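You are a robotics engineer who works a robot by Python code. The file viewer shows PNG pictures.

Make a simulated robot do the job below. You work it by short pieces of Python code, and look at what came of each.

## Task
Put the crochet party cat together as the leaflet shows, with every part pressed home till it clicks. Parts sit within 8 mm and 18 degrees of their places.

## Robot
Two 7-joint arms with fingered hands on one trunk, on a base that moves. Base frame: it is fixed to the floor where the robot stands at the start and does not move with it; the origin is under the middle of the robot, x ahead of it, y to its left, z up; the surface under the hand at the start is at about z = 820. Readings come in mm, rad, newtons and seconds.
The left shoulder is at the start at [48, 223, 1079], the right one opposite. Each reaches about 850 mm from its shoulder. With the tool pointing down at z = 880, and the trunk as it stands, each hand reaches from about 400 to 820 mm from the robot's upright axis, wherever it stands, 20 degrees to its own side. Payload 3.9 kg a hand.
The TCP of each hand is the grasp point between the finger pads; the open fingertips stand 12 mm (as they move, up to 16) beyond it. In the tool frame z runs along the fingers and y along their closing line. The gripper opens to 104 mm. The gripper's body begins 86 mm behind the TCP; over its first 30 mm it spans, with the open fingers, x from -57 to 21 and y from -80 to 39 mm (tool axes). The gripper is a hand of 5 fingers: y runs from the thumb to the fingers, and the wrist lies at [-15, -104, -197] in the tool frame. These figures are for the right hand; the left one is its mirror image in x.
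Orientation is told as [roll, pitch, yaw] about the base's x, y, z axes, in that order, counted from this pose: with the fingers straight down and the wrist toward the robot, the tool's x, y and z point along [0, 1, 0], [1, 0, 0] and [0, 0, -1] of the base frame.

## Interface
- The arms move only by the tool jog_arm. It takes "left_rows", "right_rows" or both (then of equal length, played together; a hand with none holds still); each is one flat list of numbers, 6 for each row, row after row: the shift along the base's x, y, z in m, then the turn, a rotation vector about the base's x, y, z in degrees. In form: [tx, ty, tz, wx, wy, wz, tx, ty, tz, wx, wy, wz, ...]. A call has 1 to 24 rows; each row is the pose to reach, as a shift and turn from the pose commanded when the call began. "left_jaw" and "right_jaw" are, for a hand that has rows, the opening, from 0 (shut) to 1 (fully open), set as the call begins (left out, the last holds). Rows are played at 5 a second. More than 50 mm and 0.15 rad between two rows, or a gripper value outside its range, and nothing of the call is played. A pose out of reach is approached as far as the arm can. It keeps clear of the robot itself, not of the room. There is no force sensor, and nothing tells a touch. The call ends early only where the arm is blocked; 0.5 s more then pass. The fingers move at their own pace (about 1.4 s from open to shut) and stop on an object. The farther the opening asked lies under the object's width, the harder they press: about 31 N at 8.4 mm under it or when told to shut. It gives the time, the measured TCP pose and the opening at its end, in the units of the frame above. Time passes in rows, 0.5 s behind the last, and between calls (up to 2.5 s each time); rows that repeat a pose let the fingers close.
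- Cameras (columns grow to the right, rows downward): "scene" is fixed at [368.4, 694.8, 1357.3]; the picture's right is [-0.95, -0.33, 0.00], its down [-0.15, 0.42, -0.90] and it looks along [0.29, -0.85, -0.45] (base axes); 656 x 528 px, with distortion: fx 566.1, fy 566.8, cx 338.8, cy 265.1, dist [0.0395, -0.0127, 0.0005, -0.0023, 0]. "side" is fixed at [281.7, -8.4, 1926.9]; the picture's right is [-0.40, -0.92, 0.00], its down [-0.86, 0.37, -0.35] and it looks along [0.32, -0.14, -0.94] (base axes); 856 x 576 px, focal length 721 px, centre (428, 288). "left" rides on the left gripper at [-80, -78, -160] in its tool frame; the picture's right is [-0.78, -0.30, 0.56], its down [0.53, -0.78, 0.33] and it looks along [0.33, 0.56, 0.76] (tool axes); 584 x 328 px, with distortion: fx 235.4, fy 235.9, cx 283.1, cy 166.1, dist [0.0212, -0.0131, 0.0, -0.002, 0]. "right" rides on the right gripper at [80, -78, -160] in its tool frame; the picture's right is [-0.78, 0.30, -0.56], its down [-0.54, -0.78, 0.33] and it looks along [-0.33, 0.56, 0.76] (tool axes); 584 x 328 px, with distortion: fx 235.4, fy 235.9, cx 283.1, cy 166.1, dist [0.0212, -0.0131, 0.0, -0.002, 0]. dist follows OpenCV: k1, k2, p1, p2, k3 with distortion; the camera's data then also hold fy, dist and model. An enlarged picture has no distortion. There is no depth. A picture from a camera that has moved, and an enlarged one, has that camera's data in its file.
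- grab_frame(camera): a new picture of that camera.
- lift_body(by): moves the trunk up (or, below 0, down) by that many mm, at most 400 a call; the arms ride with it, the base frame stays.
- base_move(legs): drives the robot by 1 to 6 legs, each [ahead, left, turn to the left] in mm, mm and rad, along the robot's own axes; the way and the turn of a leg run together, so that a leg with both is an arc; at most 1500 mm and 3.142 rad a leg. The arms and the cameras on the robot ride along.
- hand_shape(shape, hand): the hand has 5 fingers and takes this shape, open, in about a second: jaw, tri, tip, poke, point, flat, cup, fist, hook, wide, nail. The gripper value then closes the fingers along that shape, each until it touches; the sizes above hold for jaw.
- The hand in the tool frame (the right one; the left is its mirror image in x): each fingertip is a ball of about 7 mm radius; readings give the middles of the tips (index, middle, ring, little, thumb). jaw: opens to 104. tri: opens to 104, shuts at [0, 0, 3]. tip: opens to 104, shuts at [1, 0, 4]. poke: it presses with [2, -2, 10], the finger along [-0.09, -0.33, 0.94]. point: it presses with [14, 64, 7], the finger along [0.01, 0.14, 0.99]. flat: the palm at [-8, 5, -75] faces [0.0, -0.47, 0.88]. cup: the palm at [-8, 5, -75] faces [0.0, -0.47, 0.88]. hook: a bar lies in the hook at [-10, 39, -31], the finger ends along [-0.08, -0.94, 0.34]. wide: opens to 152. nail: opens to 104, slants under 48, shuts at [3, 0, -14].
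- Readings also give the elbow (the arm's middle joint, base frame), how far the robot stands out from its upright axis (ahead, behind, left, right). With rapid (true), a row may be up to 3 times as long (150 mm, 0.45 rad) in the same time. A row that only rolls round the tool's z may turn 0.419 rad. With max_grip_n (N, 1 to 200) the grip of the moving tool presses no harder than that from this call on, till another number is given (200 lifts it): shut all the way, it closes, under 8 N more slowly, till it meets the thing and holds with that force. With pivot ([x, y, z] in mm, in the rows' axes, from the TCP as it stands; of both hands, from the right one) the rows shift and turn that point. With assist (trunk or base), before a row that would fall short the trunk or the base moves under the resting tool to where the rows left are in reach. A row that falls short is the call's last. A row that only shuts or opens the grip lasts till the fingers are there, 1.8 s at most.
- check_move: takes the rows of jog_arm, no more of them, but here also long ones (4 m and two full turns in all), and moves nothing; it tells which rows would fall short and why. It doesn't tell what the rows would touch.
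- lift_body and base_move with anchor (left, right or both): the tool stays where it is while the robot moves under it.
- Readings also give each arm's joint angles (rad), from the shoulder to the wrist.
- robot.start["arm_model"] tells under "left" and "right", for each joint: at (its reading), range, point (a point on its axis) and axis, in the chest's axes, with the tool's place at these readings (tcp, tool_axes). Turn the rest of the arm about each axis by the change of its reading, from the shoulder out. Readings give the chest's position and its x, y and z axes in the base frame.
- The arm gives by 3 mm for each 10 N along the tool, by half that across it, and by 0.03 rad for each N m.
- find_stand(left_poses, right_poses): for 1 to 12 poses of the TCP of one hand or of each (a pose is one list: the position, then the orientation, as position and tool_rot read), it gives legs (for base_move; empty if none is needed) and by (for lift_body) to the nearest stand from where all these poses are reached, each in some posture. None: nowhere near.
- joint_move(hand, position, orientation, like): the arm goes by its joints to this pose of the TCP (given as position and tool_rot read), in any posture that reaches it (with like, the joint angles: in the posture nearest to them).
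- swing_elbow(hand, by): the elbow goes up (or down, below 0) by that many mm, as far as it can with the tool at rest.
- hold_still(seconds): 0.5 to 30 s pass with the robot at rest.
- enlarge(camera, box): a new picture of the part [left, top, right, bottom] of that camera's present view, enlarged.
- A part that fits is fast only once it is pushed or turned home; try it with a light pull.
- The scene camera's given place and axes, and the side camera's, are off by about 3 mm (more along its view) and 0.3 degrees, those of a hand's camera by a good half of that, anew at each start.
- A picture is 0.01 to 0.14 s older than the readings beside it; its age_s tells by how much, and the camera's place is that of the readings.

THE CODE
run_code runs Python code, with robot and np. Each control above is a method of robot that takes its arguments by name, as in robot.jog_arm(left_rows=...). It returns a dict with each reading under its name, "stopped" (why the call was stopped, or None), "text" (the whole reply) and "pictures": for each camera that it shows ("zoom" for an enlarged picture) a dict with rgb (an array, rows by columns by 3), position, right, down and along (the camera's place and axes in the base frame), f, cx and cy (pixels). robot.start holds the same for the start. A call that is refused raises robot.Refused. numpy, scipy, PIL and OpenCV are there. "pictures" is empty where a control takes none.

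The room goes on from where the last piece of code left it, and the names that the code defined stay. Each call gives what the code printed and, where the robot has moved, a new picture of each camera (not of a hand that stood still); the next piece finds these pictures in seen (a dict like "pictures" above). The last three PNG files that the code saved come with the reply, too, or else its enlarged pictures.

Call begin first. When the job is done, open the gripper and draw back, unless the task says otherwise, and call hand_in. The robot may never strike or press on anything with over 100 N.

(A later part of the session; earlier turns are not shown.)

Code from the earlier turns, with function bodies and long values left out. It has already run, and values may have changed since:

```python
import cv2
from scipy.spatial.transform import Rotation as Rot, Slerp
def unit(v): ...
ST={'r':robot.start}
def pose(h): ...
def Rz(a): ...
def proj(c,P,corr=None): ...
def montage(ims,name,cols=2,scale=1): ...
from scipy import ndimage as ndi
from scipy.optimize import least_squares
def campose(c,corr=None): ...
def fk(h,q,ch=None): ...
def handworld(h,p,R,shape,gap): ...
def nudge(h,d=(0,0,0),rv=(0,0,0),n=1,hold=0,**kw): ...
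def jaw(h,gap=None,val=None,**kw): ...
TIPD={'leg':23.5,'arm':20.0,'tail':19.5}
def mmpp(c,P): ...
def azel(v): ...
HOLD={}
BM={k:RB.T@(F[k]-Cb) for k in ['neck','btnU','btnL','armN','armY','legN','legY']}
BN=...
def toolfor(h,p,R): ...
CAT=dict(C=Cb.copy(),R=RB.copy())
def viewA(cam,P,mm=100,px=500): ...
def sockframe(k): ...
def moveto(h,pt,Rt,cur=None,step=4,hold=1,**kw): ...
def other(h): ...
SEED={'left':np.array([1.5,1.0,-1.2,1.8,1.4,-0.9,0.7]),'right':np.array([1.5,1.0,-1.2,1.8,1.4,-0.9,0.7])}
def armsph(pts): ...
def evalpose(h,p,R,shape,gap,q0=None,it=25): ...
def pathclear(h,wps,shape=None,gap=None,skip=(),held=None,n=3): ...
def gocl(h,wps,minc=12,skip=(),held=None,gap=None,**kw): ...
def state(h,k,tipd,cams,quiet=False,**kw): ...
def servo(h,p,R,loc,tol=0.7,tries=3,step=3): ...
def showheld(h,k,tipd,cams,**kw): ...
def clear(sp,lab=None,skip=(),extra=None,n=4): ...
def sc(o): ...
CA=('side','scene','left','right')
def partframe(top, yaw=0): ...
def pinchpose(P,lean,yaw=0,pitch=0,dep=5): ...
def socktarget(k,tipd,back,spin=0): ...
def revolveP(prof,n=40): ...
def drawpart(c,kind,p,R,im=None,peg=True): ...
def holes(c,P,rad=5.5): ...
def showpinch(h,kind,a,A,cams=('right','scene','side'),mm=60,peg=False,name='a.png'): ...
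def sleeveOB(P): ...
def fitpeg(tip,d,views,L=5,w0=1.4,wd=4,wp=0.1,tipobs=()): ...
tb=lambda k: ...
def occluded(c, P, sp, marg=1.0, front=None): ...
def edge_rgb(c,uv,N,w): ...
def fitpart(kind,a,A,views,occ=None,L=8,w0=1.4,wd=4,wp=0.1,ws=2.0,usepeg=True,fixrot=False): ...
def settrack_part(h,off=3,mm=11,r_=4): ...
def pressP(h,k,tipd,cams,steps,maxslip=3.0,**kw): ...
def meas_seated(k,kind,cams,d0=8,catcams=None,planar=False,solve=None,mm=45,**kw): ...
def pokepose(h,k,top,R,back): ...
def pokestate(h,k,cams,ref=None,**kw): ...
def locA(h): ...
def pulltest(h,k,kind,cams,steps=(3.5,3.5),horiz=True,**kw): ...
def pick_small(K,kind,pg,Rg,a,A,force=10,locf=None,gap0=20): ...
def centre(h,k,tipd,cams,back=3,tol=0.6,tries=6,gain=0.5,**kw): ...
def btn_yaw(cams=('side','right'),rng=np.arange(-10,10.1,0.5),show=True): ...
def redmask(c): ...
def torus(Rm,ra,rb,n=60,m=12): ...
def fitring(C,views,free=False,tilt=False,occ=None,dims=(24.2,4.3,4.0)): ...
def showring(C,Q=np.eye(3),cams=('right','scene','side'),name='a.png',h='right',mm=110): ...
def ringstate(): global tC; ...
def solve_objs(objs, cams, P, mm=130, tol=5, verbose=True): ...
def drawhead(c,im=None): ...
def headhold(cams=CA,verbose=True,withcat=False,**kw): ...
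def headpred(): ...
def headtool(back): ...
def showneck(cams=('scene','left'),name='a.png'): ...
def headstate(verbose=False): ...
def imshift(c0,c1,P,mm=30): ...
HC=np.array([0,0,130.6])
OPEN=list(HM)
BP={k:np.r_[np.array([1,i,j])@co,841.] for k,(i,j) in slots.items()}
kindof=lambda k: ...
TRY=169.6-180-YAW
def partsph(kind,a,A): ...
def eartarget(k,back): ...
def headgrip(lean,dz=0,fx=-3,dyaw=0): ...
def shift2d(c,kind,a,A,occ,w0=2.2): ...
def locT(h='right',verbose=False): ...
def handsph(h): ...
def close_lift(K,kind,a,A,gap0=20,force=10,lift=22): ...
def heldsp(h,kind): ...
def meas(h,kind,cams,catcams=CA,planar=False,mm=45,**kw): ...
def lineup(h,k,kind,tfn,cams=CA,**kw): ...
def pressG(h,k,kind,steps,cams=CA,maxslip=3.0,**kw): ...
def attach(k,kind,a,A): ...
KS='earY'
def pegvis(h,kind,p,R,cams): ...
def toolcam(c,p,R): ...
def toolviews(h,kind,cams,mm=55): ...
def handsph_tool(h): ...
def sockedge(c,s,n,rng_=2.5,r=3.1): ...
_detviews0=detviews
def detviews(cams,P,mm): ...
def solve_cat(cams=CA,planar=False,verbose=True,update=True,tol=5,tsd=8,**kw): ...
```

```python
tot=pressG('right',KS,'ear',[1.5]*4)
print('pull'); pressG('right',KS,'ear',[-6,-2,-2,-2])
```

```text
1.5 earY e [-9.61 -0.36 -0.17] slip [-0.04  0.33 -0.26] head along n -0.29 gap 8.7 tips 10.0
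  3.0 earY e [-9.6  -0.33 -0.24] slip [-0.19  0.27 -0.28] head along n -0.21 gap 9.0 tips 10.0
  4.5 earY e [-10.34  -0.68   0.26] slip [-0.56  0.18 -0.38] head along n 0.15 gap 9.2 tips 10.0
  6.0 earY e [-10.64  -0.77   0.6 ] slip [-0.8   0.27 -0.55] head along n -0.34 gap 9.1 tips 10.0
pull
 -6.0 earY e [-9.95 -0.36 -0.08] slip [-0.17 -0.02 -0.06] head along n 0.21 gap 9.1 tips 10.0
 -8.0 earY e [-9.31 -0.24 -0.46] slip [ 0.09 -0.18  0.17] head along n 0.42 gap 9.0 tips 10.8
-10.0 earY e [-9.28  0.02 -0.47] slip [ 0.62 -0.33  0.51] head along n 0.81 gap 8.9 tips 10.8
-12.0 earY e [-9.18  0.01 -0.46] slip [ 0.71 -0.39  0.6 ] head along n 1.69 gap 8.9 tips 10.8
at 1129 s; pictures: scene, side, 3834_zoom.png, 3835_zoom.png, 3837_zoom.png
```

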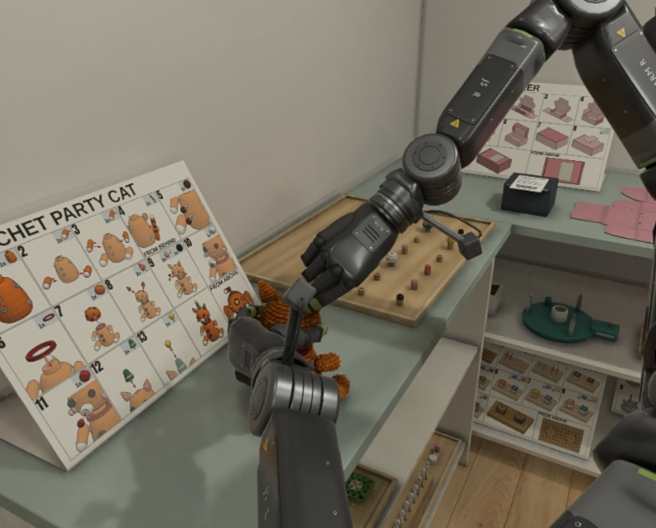

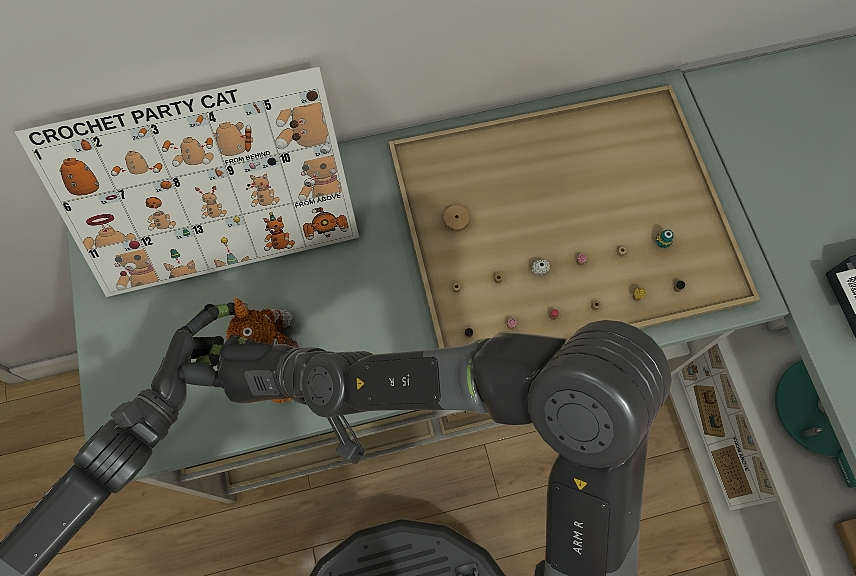

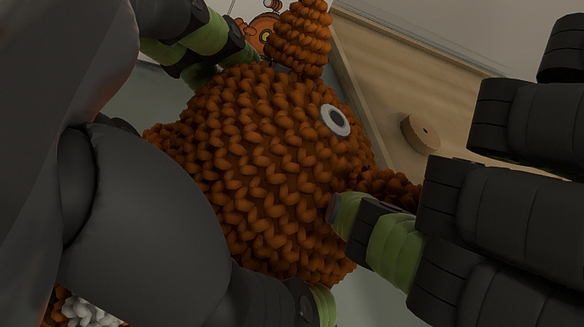

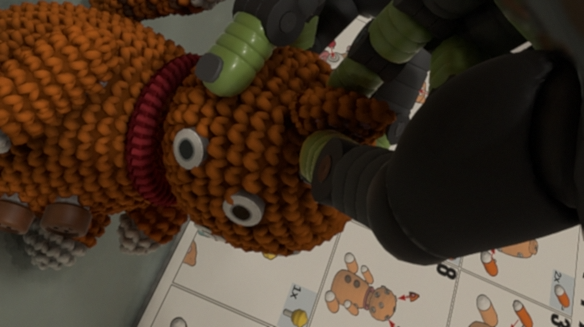

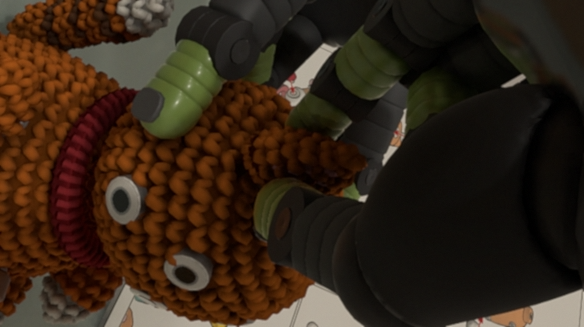

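```python
n=sockframe(KS)[1][:,0]
nudge('right',-n*5,n=3,hold=1)
jaw('right',gap=18,max_grip_n=10); jaw('right',gap=27)
nudge('right',n*12,n=4); nudge('right',n*28,n=4,hold=1)
solve_cat(CA,verbose=True); attach(KS,'ear',*eartarget(KS,-9.2))
P=CAT['C']+CAT['R']@(HC+[5,0,15]); ims=[]
for cam in CA:
    c=viewA(cam,P,125,600); im=drawpart(c,'ear',*eartarget('earY',-9.2),peg=False); im=drawpart(c,'ear',*eartarget('earN',-9.2),im=im,peg=False); ims.append(im)
montage(ims,'v.png',2)
```

```text
right gap 19.2 [[0.5, 15.9, 3.2], [-8.2, -4.1, -51.1], [-24.5, -6.5, -58.3], [-37.2, -9.0, -65.9], [0.0, -17.4, 3.3]]
right gap 26.9 [[-0.1, 19.8, 4.3], [-9.1, -4.4, -46.4], [-25.4, -7.5, -55.7], [-36.1, -7.7, -62.3], [0.1, -20.7, 3.0]]
obj 0 [636.26 105.83 820.38] yaw -93.7 tilt [-0.17 -0.16] moved [ 0.81  1.37 -1.8 ] {'side': ['hat', 'eyeY'], 'scene': [], 'left': ['hat'], 'right': ['eyeY', 'chkY']}
rms 0.03
at 1135 s; pictures: scene, right, side, v.png
```

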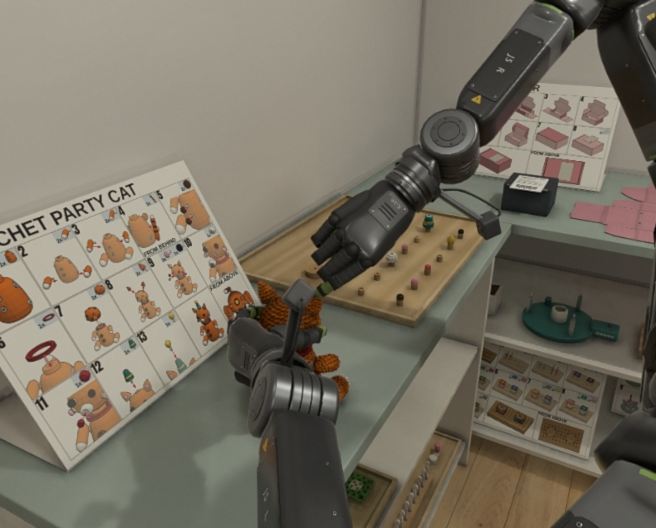

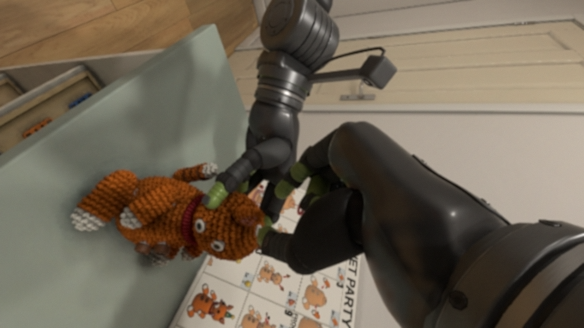

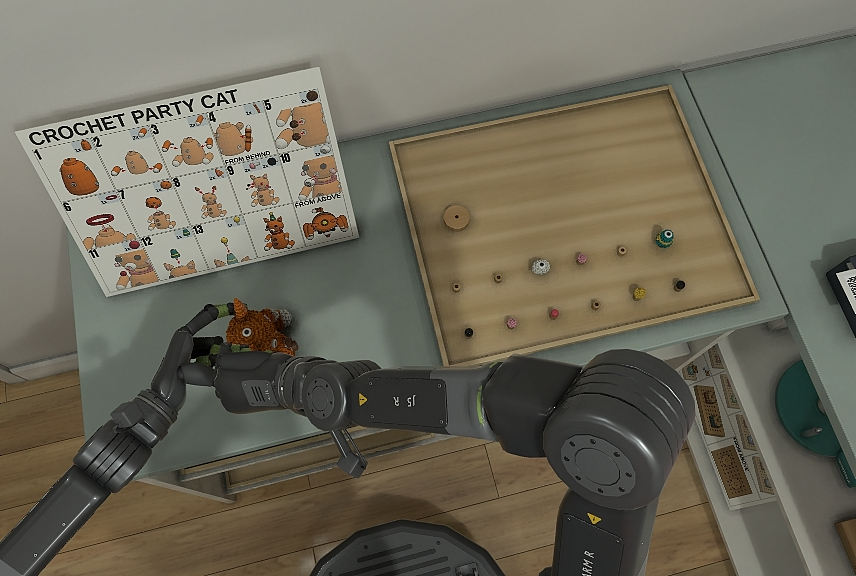

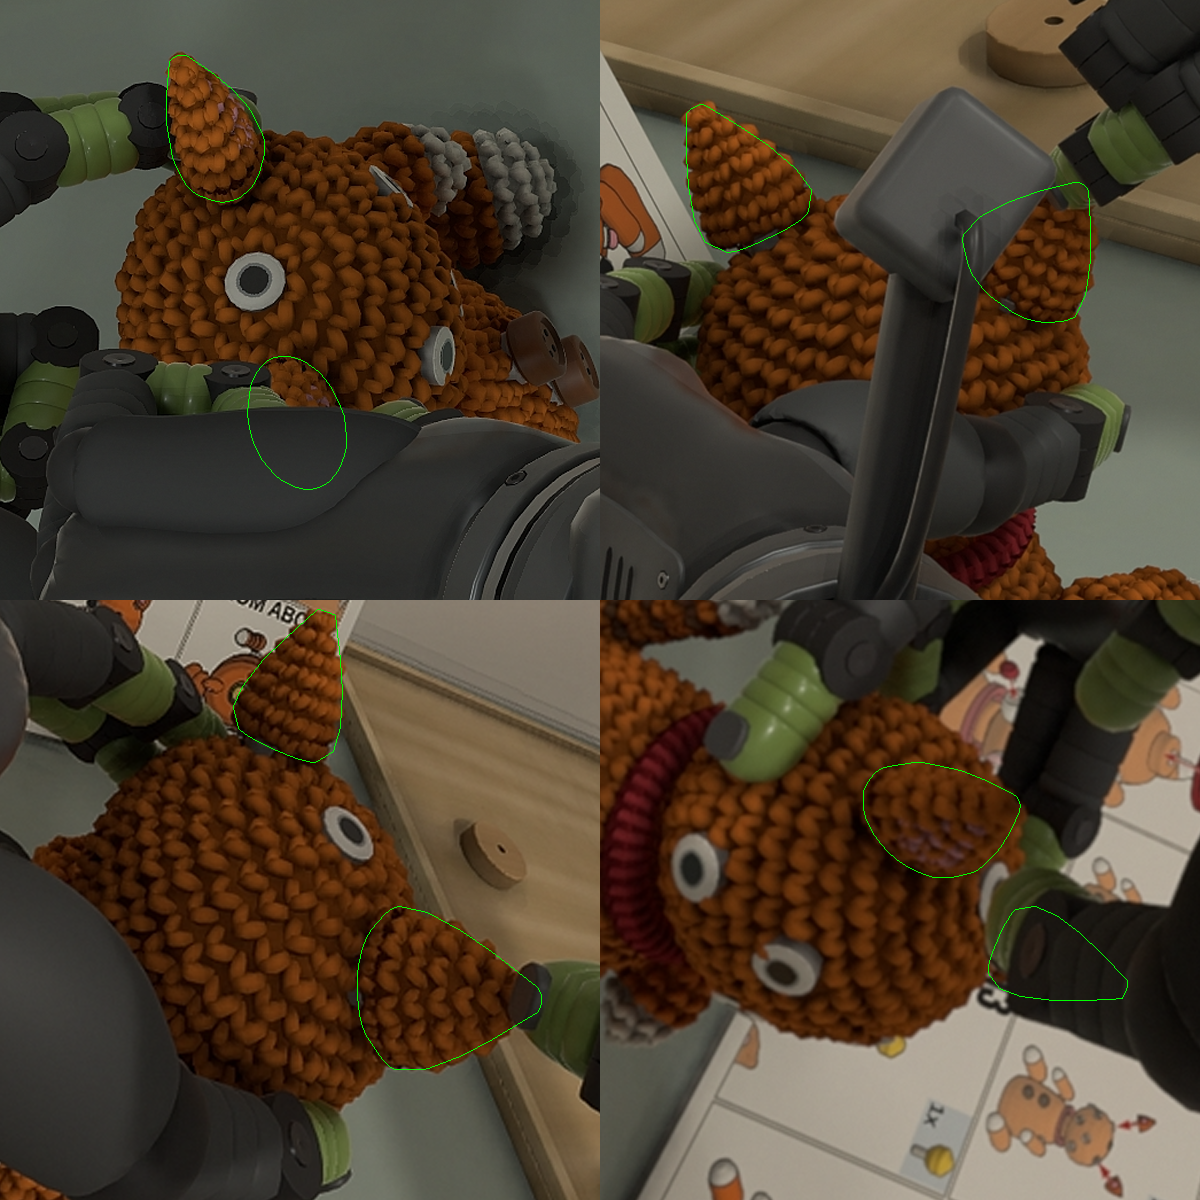

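```python
def holdfor(K,h_,lean,yaw=None):
    a,A=partframe(BP[K],TRY); p,R=pinchpose(BP[K]+[0,0,h_],lean,TRY if yaw is None else yaw,dep=3.9); return R.T@(a-p),R.T@A
def scanface(k,kind,K,h_,leans=(0,15,30),spins=range(-180,180,15),gap=10,top=6,q0=None,hand='right'):
    out=[]; o_='left' if hand=='right' else 'right'
    ex_={'other':np.vstack([other(hand),armsph(fk(o_,ST['r'][o_+'_joint angles'])[2])[-12:]])}
    for lean in leans:
        t,Q=holdfor(K,h_,lean)
        for sp in spins:
            a,A=socktarget(k,9.3,-9,sp); R=A@Q.T; p=a-R@t
            s,l=handworld(hand,p,R,'tip',gap); far=np.linalg.norm(s[:,:3]-a,axis=1)>24
            c_far=clear(s[far],[x for x,f in zip(l,far) if f],extra=ex_,n=1)[0]; c_o=(np.linalg.norm(s[:,None,:3]-ex_['other'][None,:,:3],axis=2)-s[:,None,3]-ex_['other'][None,:,3]).min()
            if c_far[0]<2: continue
            q,e,m,pts=evalpose(hand,p,R,'tip',gap,q0=q0)
            if e>1: continue
            ca=clear(armsph(pts),extra=ex_,n=1)[0]
            out.append((m,lean,sp,c_far,round(c_o,1),ca[:2],q.round(1),R[:,2].round(2)))
    out.sort(key=lambda x:-x[0])
    for o in out[:top]: print(k,round(o[0],2),*o[1:])
    return out
print(SEED)
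for k,kind,K_ in [('eyeN','eye','eyeA'),('eyeY','eye','eyeA'),('chkN','chk','chkA'),('chkY','chk','chkA')]:
    scanface(k,kind,K_,4,leans=(15,30),top=8); print()
```

```text
{'left': array([ 1.5,  1. , -1.2,  1.8,  1.4, -0.9,  0.7]), 'right': array([ 1.5,  1. , -1.2,  1.8,  1.4, -0.9,  0.7])}
eyeN 0.93 30 15 (11.6, 'body', 'ttip') 18.2 (112.2, 'table') [ 1.2  0.5 -1.   1.6  1.8 -0.8  0.3] [-0.19  0.78 -0.59]
eyeN 0.91 30 30 (11.4, 'body', 'ttip') 19.2 (84.0, 'rim') [ 1.1  0.5 -0.9  1.6  1.9 -0.7 -0. ] [-0.08  0.83 -0.55]
eyeN 0.89 30 0 (11.4, 'body', 'itip') 18.1 (130.5, 'rim') [ 1.3  0.5 -1.1  1.5  1.8 -1.   0.6] [-0.31  0.74 -0.6 ]
eyeN 0.86 15 0 (11.8, 'body', 'itip') 18.0 (93.4, 'rim') [ 1.2  0.5 -0.9  1.4  1.9 -0.9  0.5] [-0.35  0.86 -0.37]
eyeN 0.85 15 -15 (11.7, 'body', 'itip') 18.8 (113.9, 'rim') [ 1.3  0.5 -1.   1.4  1.9 -1.   0.8] [-0.41  0.84 -0.36]
eyeN 0.83 15 15 (12.3, 'body', 'ttip') 18.2 (68.3, 'rim') [ 1.   0.4 -0.8  1.4  2.  -0.9  0.2] [-0.29  0.88 -0.37]
eyeN 0.82 30 -15 (11.0, 'body', 'itip') 18.6 (145.2, 'rim') [ 1.4  0.4 -1.1  1.3  1.8 -1.1  0.8] [-0.44  0.69 -0.58]
eyeN 0.81 30 45 (10.7, 'body', 'ttip') 21.0 (49.3, 'rim') [ 0.9  0.4 -0.7  1.6  1.9 -0.7 -0.4] [ 0.02  0.88 -0.47]

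eyeY 0.94 15 -165 (10.6, 'body', 'itip') 19.9 (94.1, 'eyeA') [ 1.5  0.6 -1.5  1.5 -0.2  1.1 -0.4] [0.4  0.91 0.13]
eyeY 0.93 15 -180 (9.2, 'table', 'cam') 19.9 (64.1, 'eyeA') [ 1.3  0.6 -1.4  1.4 -0.1  1.1 -0.3] [0.46 0.88 0.14]
eyeY 0.76 15 105 (6.0, 'rim', 'wrist') 29.4 (-4.2, 'rim') [ 0.6  0.4 -0.7  1.7 -0.2  0.6  0.6] [ 0.68  0.73 -0.03]
eyeY 0.68 30 -90 (9.3, 'body', 'itip') 29.5 (157.9, 'rim') [ 1.4  0.6 -1.2  1.6  1.9 -1.2  2.3] [-0.03  0.99 -0.13]
eyeY 0.67 30 -75 (9.1, 'body', 'itip') 29.7 (167.3, 'rim') [ 1.5  0.6 -1.2  1.7  1.7 -1.2  2.3] [-0.01  0.97 -0.26]
eyeY 0.67 15 90 (11.6, 'body', 'ttip') 29.4 (7.0, 'table') [ 0.5  0.4 -0.6  1.8 -0.3  0.4  0.9] [ 0.69  0.72 -0.1 ]
eyeY 0.66 30 -60 (8.8, 'body', 'itip') 27.2 (166.5, 'rim') [ 1.5  0.6 -1.2  1.8  1.5 -1.2  2.3] [ 0.03  0.93 -0.38]
eyeY 0.65 30 -105 (8.8, 'body', 'itip') 27.0 (141.1, 'rim') [ 1.4  0.5 -1.2  1.5  2.1 -1.3  2.4] [-0.01  1.   -0.  ]

chkN 0.5 30 0 (7.7, 'other', 'itip') 4.0 (78.7, 'eyeA') [ 1.3  0.1 -0.7  0.7  2.1 -1.5 -0.3] [-0.61  0.71 -0.36]
chkN 0.48 30 15 (7.4, 'other', 'itip') 5.2 (49.8, 'eyeA') [ 1.2  0.1 -0.6  0.7  2.1 -1.4 -0.5] [-0.52  0.79 -0.32]
chkN 0.44 30 -15 (7.4, 'other', 'itip') 3.8 (76.9, 'leaflet') [ 1.4  0.  -0.9  0.5  2.  -1.6 -0.1] [-0.7   0.61 -0.37]
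chkN 0.43 30 30 (8.8, 'other', 'itip') 5.2 (29.8, 'eyeA') [ 1.1  0.  -0.4  0.7  2.1 -1.5 -0.7] [-0.44  0.86 -0.25]
chkN 0.35 30 45 (10.9, 'body', 'itip') 6.1 (11.9, 'rim') [ 1.1 -0.  -0.3  0.6  2.1 -1.6 -1. ] [-0.37  0.92 -0.15]
chkN 0.22 15 0 (9.3, 'other', 'itip') 4.0 (47.5, 'leaflet') [ 1.3 -0.  -0.8  0.3  2.3 -1.6 -0.4] [-0.69  0.72 -0.11]

chkY 0.69 30 105 (7.6, 'body', 't') 11.0 (33.6, 'table') [ 0.6  0.3 -1.3  1.7 -1.9 -1.2  2. ] [0.98 0.1  0.17]
chkY 0.66 15 90 (10.8, 'body', 't') 13.7 (30.2, 'table') [ 0.5  0.3 -1.2  1.8 -1.9 -1.   2.3] [0.93 0.36 0.1 ]
chkY 0.65 30 90 (10.3, 'body', 'itip') 13.7 (55.2, 'table') [ 0.6  0.2 -1.3  1.8 -1.7 -1.2  2. ] [0.99 0.12 0.05]
chkY 0.63 15 75 (11.5, 'body', 'itip') 14.2 (49.4, 'table') [ 0.4  0.3 -1.1  1.9 -1.8 -0.9  2.4] [0.92 0.39 0.04]
chkY 0.61 30 75 (10.5, 'body', 'itip') 13.9 (77.3, 'table') [ 0.6  0.2 -1.2  1.9 -1.5 -1.2  2. ] [ 0.98  0.16 -0.08]
chkY 0.6 30 -105 (2.6, 'body', 'i') 14.4 (90.1, 'rim') [ 1.2  0.8 -1.4  1.9  2.2 -0.5  2.4] [0.4  0.85 0.34]
chkY 0.56 15 60 (11.0, 'body', 'itip') 11.5 (69.3, 'table') [ 0.4  0.2 -1.   2.  -1.5 -0.9  2.3] [ 0.91  0.42 -0.02]
chkY 0.55 30 -90 (10.4, 'body', 'i') 13.9 (121.4, 'rim') [ 1.7  0.7 -1.9  2.   2.2 -0.2  2.4] [0.39 0.9  0.22]
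at 1135 s; pictures: none, as the robot has not moved
```

```python
K,KS,KIND='eyeA','eyeN','eye'; HG=4.5; LEAN=30
def pickpose(K,h_,lean,up=0,yaw=None):
    p,R=pinchpose(BP[K]+[0,0,h_],lean,TRY if yaw is None else yaw,dep=3.9); return p+[0,0,up],R
p0,R0_=pose('right'); pp,Rp=pickpose(K,HG,LEAN,30)
mid=(p0+np.array([-10,-70,20]),Rot.from_matrix([R0_,Rp]).mean().as_matrix())
jaw('right',gap=34)
gocl('right',[(p0+np.array([-10,-10,15]),R0_),mid,(pp+[0,0,80],Rp),(pp,Rp)],minc=8)
servo('right',*pickpose(K,HG,LEAN,12),locT)
showpinch('right',KIND,*partframe(BP[K],TRY),peg=False,name='b.png',cams=('right','scene','side'),mm=80)
```

```text
right gap 34.2 [[0.6, 23.5, 3.5], [-9.1, -4.4, -46.4], [-25.4, -7.5, -55.7], [-37.3, -8.1, -62.0], [0.3, -24.9, 3.7]]
clear [(25.1, 'eyeA', 'itip', 26), (25.7, 'body', 'itip', 0), (37.1, 'rim', 'ttip', 26)]
right at [ 551.1 -195.3  877.1] err [-0.07  0.74  1.78] [ 0.07  0.28 -0.03] gap 34.3 q [ 2.11  0.64 -2.2   2.15  0.94 -1.51  1.44]
servo right err(tool) [ 0.21 -0.12 -0.32]
at 1143 s; pictures: scene, right, side, b.png
```

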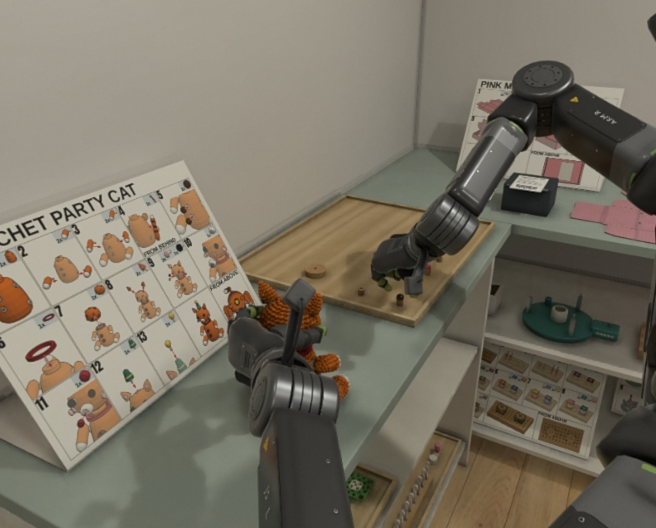

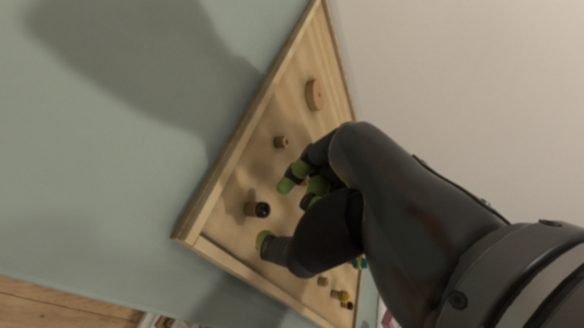

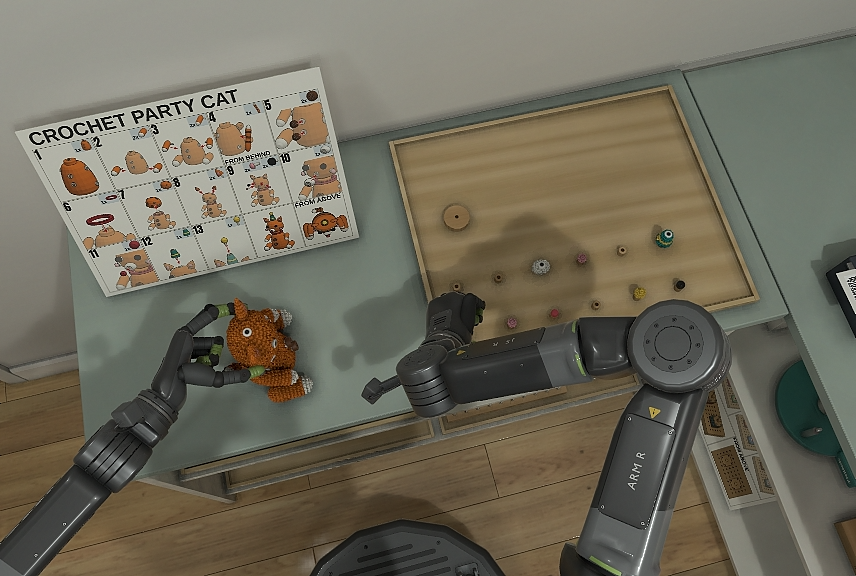

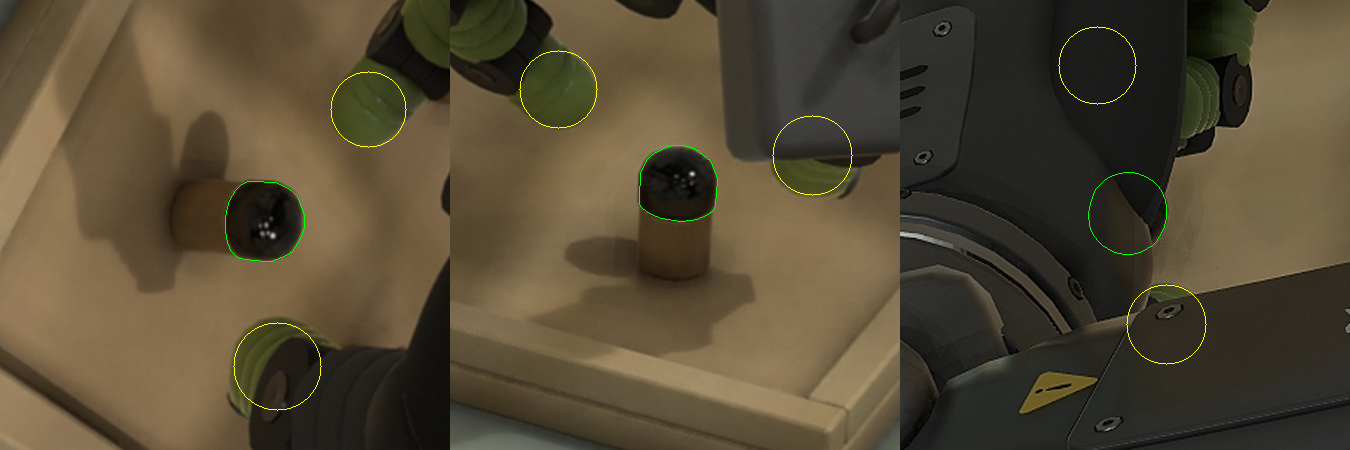

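```python
HG=3.5
servo('right',*pickpose(K,HG,LEAN,0),locT)
close_lift(K,KIND,*partframe(BP[K],TRY),gap0=22,force=10)
```

```text
servo right err(tool) [ 0.84 -0.27 -0.48]
right gap 20.2 [[-0.1, 18.1, 4.1], [-9.1, -4.4, -46.4], [-25.4, -7.5, -55.7], [-35.4, -7.8, -61.3], [0.1, -17.7, 2.9]]
right gap 9.4 [[0.7, 11.4, 4.1], [-9.1, -3.3, -52.2], [-25.3, -7.9, -60.7], [-35.8, -7.1, -66.4], [0.1, -12.5, 3.4]]
right gap 7.1 [[0.7, 11.4, 4.1], [-8.3, -2.9, -58.1], [-25.9, -4.8, -63.8], [-35.6, -6.4, -70.6], [-0.3, -11.6, 2.3]]
[ 2.41 -0.82  5.99] [0.5  0.   0.87]
6.6
at 1152 s; pictures: scene, right, side, b.png
```

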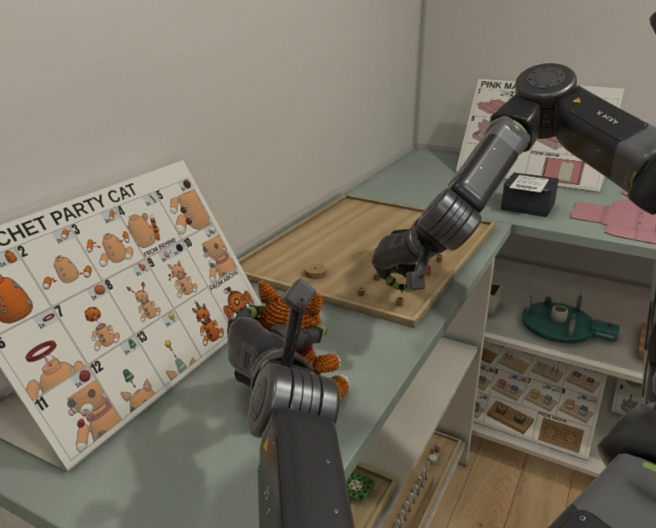

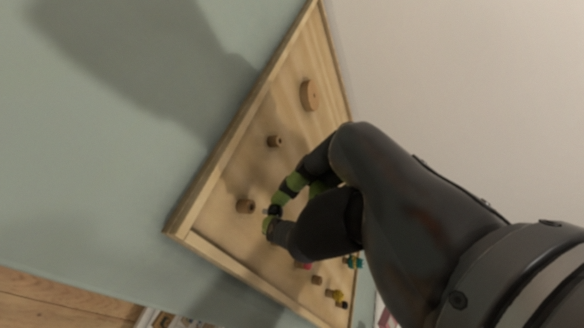

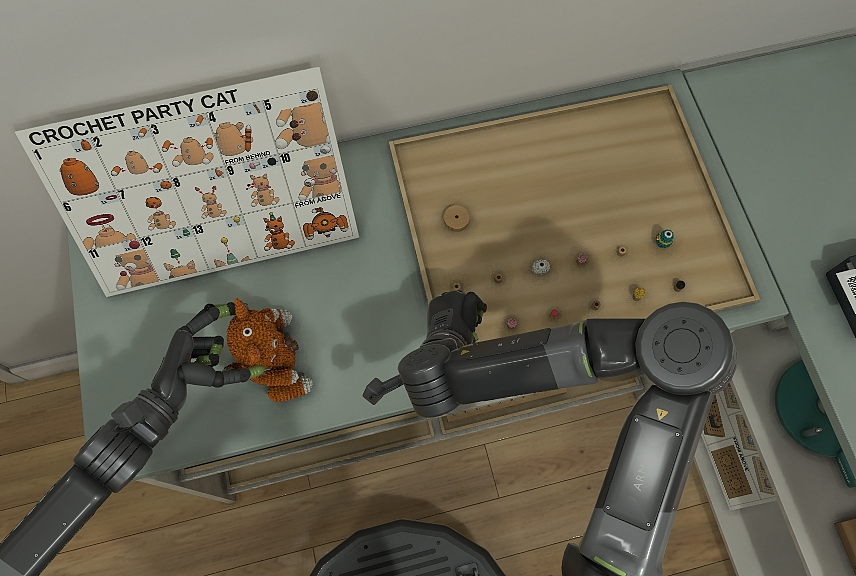

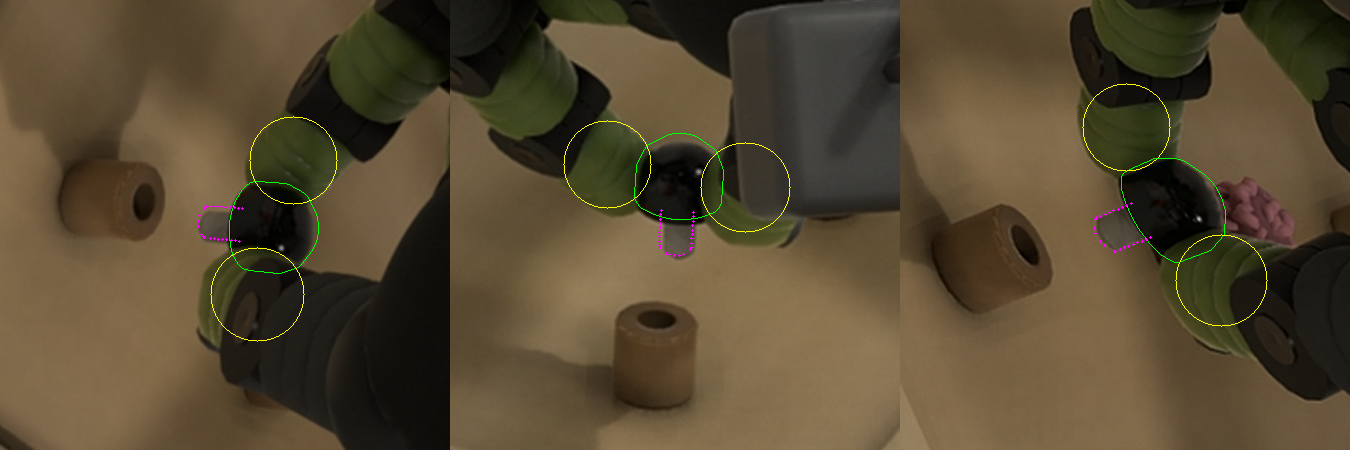

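```python
def measT(h,kind,cams,mm=40,**kw):
    p,R=locT(h); t,Q=HOLD[h]; a0,A0=p+R@t,R@Q; tip0=a0+A0[:,1]*TIPD[kind]
    vv=[viewA(c,tip0-A0[:,1]*9,mm,450) for c in cams]
    a,A=fitpart(kind,a0,A0,vv,occ=np.vstack([handsph('left'),handsph('right')]),**kw); tip=a+A[:,1]*TIPD[kind]
    HOLD[h]=(R.T@(a-p),R.T@A); print('tip(tool)',R.T@(tip-p),'moved',R.T@(tip-tip0),'origin',HOLD[h][0],'dir',HOLD[h][1][:,1])
measT('right',KIND,('right','scene','left'),L=6)
SPIN=5
tf=lambda b:socktarget(KS,9.3,b,SPIN)
solve_cat(CA,verbose=False)
p0,R0_=pose('right'); pt,Rt=toolfor('right',*tf(70))
print(pathclear('right',[(p0+[0,0,70],R0_),(pt,Rt),toolfor('right',*tf(22))],held=heldsp('right',KIND)))
```

```text
tip(tool) [ 5.59 -0.5  16.11] moved [-1.45  0.3   2.05] origin [ 1.81 -0.8   7.62] dir [0.41 0.03 0.91]
[(23.4, 'body', 'held', 20), (27.6, 'eyeA', 'held', 0), (40.9, 'tray', 'held', 0)]
at 1152 s; pictures: fit.png
```

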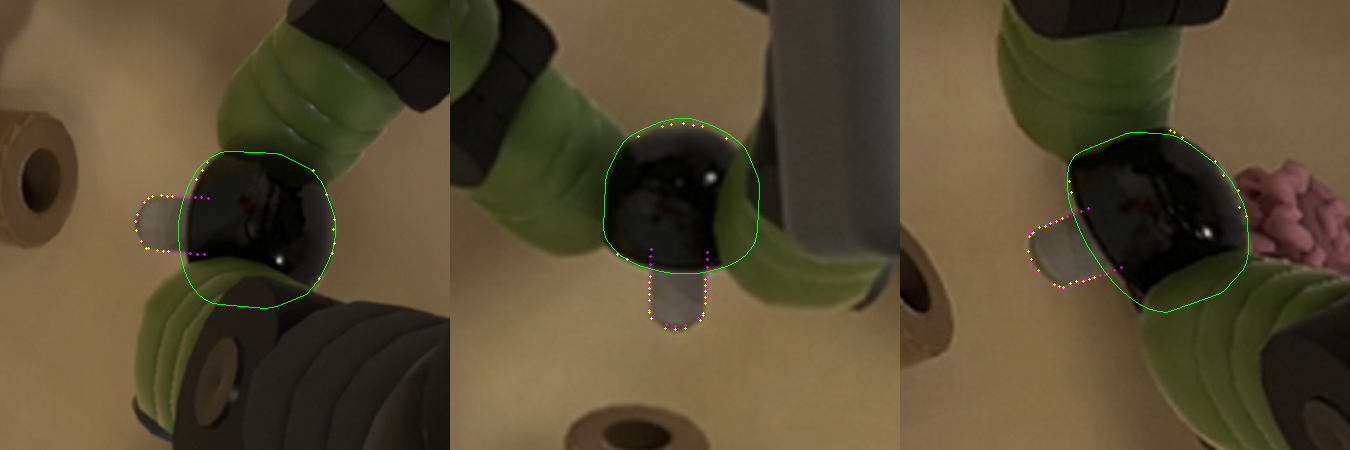

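```python
settrack_part('right',off=-1,mm=12,r_=3)
gocl('right',[(p0+[0,0,70],R0_),(pt,Rt),toolfor('right',*tf(22))],held=heldsp('right',KIND))
e,sh=state('right',KS,9.3,CA)
a,A=meas('right',KIND,('right','side','scene','left'),L=6,mm=40)
solve_cat(CA)
```

```text
clear [(23.4, 'body', 'held', 20), (27.6, 'eyeA', 'held', 0), (40.9, 'tray', 'held', 0)]
right at [669.8  39.9 970.4] err [-1.59 -2.01 -2.38] [-0.19 -0.22  0.04] gap 8.8 q [ 1.49  0.58 -1.38  1.37  2.3  -0.76  0.18]
eyeN out/side/up [20.13  1.79  3.38] ang [-0.15  0.35] shift [-0.27 -4.02  2.82] (0.67) | cat moved [0.85 0.   0.27] z 821.9 yaw -93.9 tilt [-0.55 -0.28]
tip(tool) [ 7.98 -2.39 14.82] moved [ 2.39 -1.89 -1.29] turn [ 4.    8.48 -2.08] origin [ 2.99 -1.96  6.98] dir [ 0.54 -0.05  0.84]
obj 0 [636.77 105.14 821.91] yaw -93.9 tilt [-0.56 -0.26] moved [1.29 0.6  0.04] {'side': ['hat', 'eyeY'], 'scene': [], 'left': ['hat'], 'right': ['hat', 'eyeY', 'eyeN', 'muz']}
rms 0.03
at 1157 s; pictures: scene, right, side, fit.png
```

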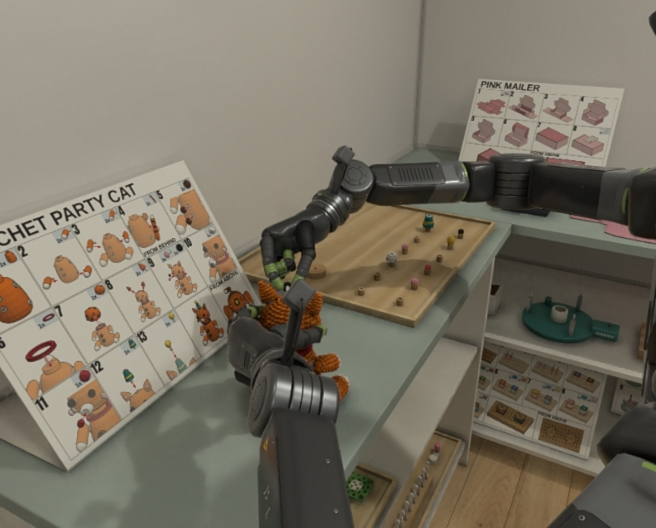

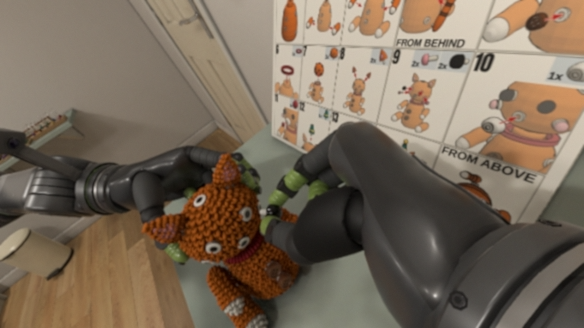

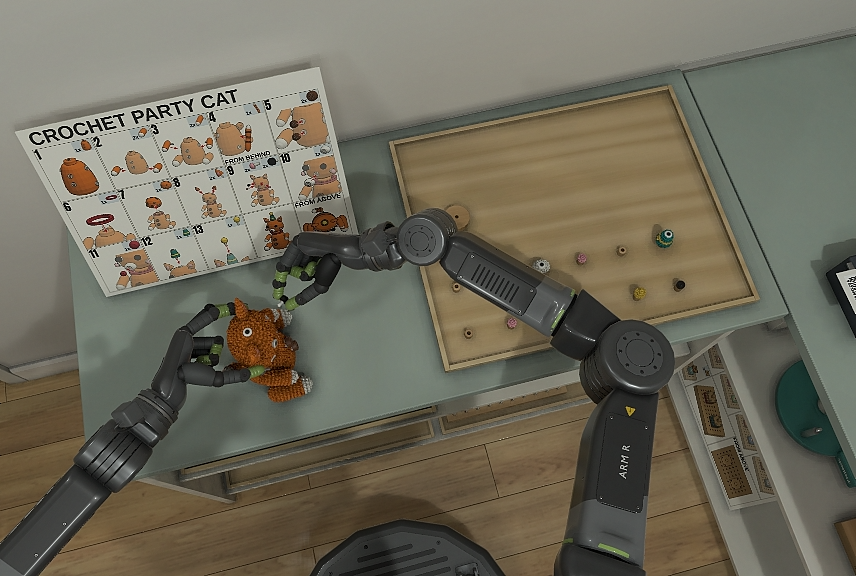

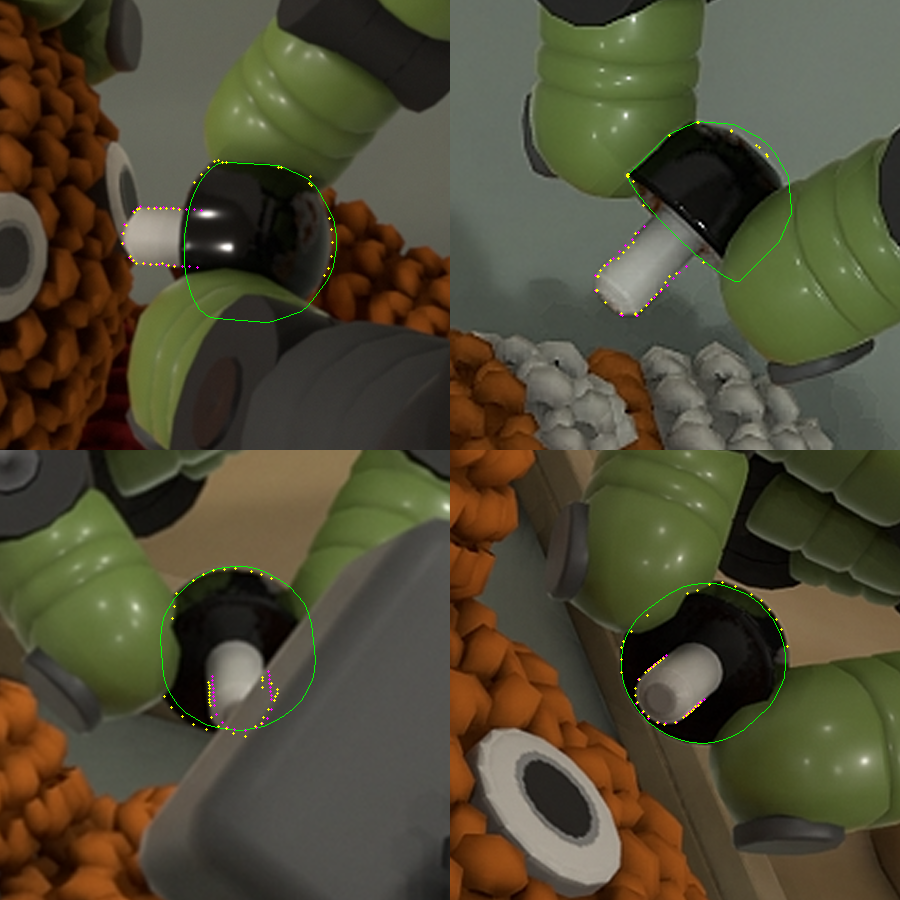

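```python
import io,contextlib
def stateM(h,k,kind,cams,L=6,quiet=False,**kw):
    t0,Q0=HOLD[h]
    with contextlib.redirect_stdout(io.StringIO()): a,A=meas(h,kind,cams,L=L,mm=40,**kw)
    s,Qs=sockframe(k); e=Qs.T@(a+A[:,1]*TIPD[kind]-s); t,Q=HOLD[h]
    if not quiet: print(f'{k} out/side/up {e} ang {np.degrees(Qs.T@A[:,1])[1:]} | in hand: origin {t} dir {Q[:,1]} gap {ST["r"][h+"_finger_gap"]} | head {CAT["C"]+CAT["R"]@HC}')
    return e,np.degrees(Qs.T@A[:,1])[1:]
def lineM(h,k,kind,tf,cams,back=3,tol=0.5,**kw):
    stateM(h,k,kind,cams,**kw)
    moveto(h,*toolfor(h,*tf(12)),step=4,hold=2); e,an=stateM(h,k,kind,cams,**kw)
    if np.linalg.norm(an)>3: moveto(h,*toolfor(h,*tf(9)),step=4,hold=2); e,an=stateM(h,k,kind,cams,**kw)
    nudge(h,sockframe(k)[1]@((np.array([back,0,0])-e)*[1,0.6,0.6]),n=3,hold=2); e,an=stateM(h,k,kind,cams,**kw)
    for j in range(5):
        if np.linalg.norm(e[1:])<tol: break
        nudge(h,sockframe(k)[1]@(np.array([back,0,0])-e)*0.55,n=1,hold=2); e,an=stateM(h,k,kind,cams,**kw)
    return e
CM=('right','side','left')
e=lineM('right',KS,KIND,tf,CM)
```

```text
eyeN out/side/up [20.39 -0.19  6.06] ang [-4.36  7.39] | in hand: origin [ 3.17 -2.03  6.89] dir [ 0.52 -0.04  0.86] gap 8.8 | head [635.48 104.55 952.47]
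eyeN out/side/up [13.57 -0.22 -3.  ] ang [ 2.06 -3.99] | in hand: origin [ 3.33 -1.66  7.55] dir [ 0.45 -0.    0.89] gap 8.8 | head [635.5  104.78 952.39]
eyeN out/side/up [8.34 0.74 0.22] ang [0.28 1.53] | in hand: origin [ 3.42 -2.19  6.93] dir [0.48 0.   0.88] gap 8.8 | head [635.67 104.78 952.05]
eyeN out/side/up [3.19 1.95 0.2 ] ang [5.86 0.12] | in hand: origin [ 3.59 -1.54  7.19] dir [0.45 0.1  0.89] gap 8.8 | head [635.55 104.8  952.4 ]
eyeN out/side/up [ 3.19  1.02 -0.11] ang [4.7  1.05] | in hand: origin [ 3.33 -1.44  7.03] dir [0.47 0.08 0.88] gap 8.8 | head [635.52 104.74 952.41]
eyeN out/side/up [ 3.77 -0.5  -0.21] ang [2.32 0.44] | in hand: origin [ 2.4  -1.51  7.21] dir [0.46 0.04 0.89] gap 9.1 | head [635.45 104.66 952.66]
eyeN out/side/up [ 3.98 -0.47 -0.2 ] ang [2.59 0.28] | in hand: origin [ 2.43 -1.59  7.13] dir [0.46 0.04 0.89] gap 9.1 | head [635.39 104.71 952.72]
eyeN out/side/up [ 2.97 -0.28 -0.28] ang [2.12 0.69] | in hand: origin [ 2.29 -1.44  7.42] dir [0.46 0.03 0.89] gap 9.1 | head [635.62 104.74 952.16]
at 1163 s; pictures: scene, right, side, fit.png
```

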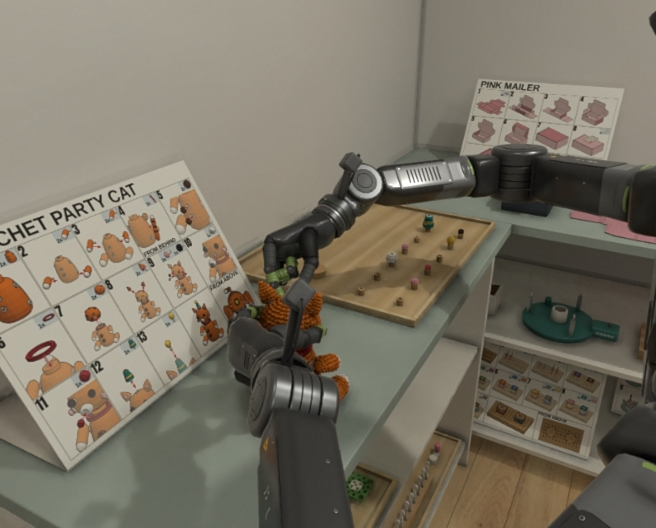

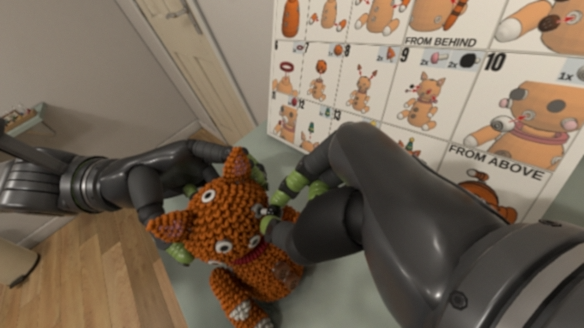

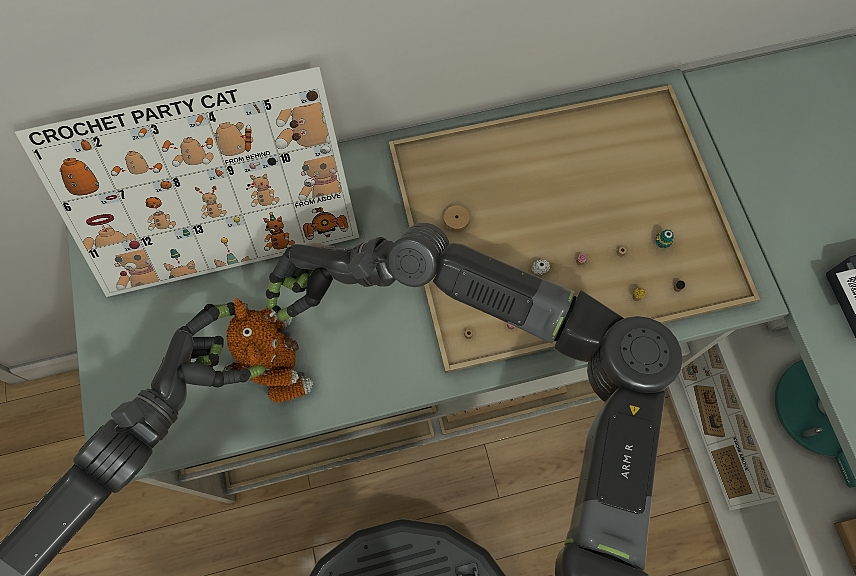

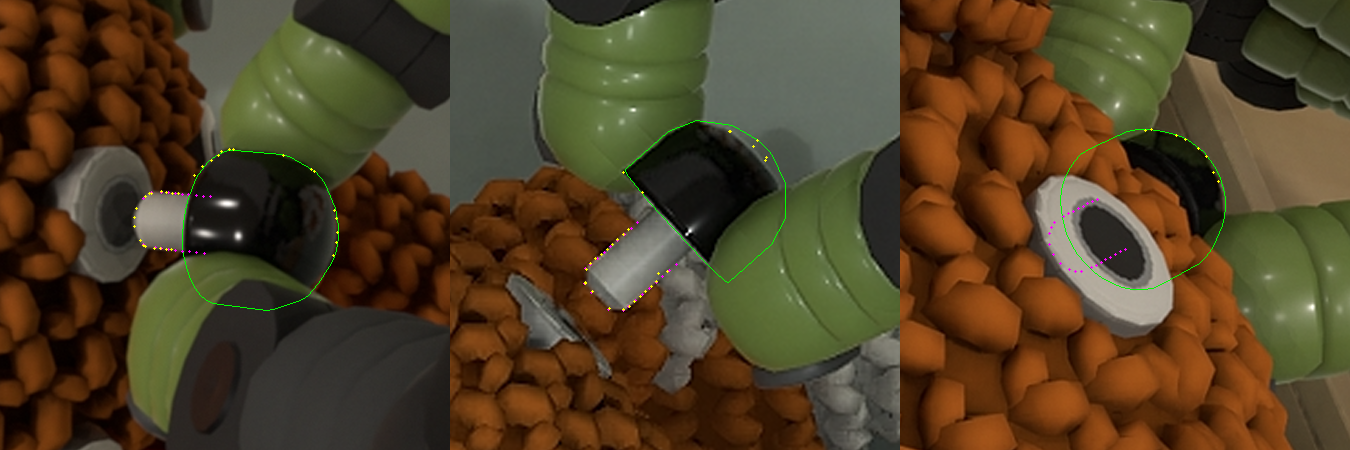

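```python
OPEN.remove(KS)
def pushM(h,k,kind,steps,cams,**kw):
    n=sockframe(k)[1][:,0]; tot=0
    for st in steps:
        nudge(h,-n*st,n=max(1,int(abs(st)/1.5)),hold=2); tot+=st; print(f'{tot:5.1f}',end=' ')
        e,an=stateM(h,k,kind,cams,usepeg=False,wd=30,**kw)
    return e
e=pushM('right',KS,KIND,[3.5,2.5,2],('right','side'))
```

```text
3.5 eyeN out/side/up [-0.53  0.64 -2.28] ang [2.24 1.2 ] | in hand: origin [ 1.78 -0.61  8.8 ] dir [0.47 0.03 0.88] gap 9.1 | head [636.14 104.79 952.25]
  6.0 eyeN out/side/up [-3.23  1.24 -2.54] ang [2.02 0.98] | in hand: origin [ 1.24 -0.72  8.95] dir [0.47 0.03 0.88] gap 7.9 | head [636.09 104.81 952.22]
  8.0 eyeN out/side/up [-5.26  1.38 -2.51] ang [1.85 1.61] | in hand: origin [ 1.32 -0.38  8.77] dir [0.48 0.03 0.88] gap 7.6 | head [635.21 104.73 952.64]
at 1166 s; pictures: scene, right, side, fit.png
```

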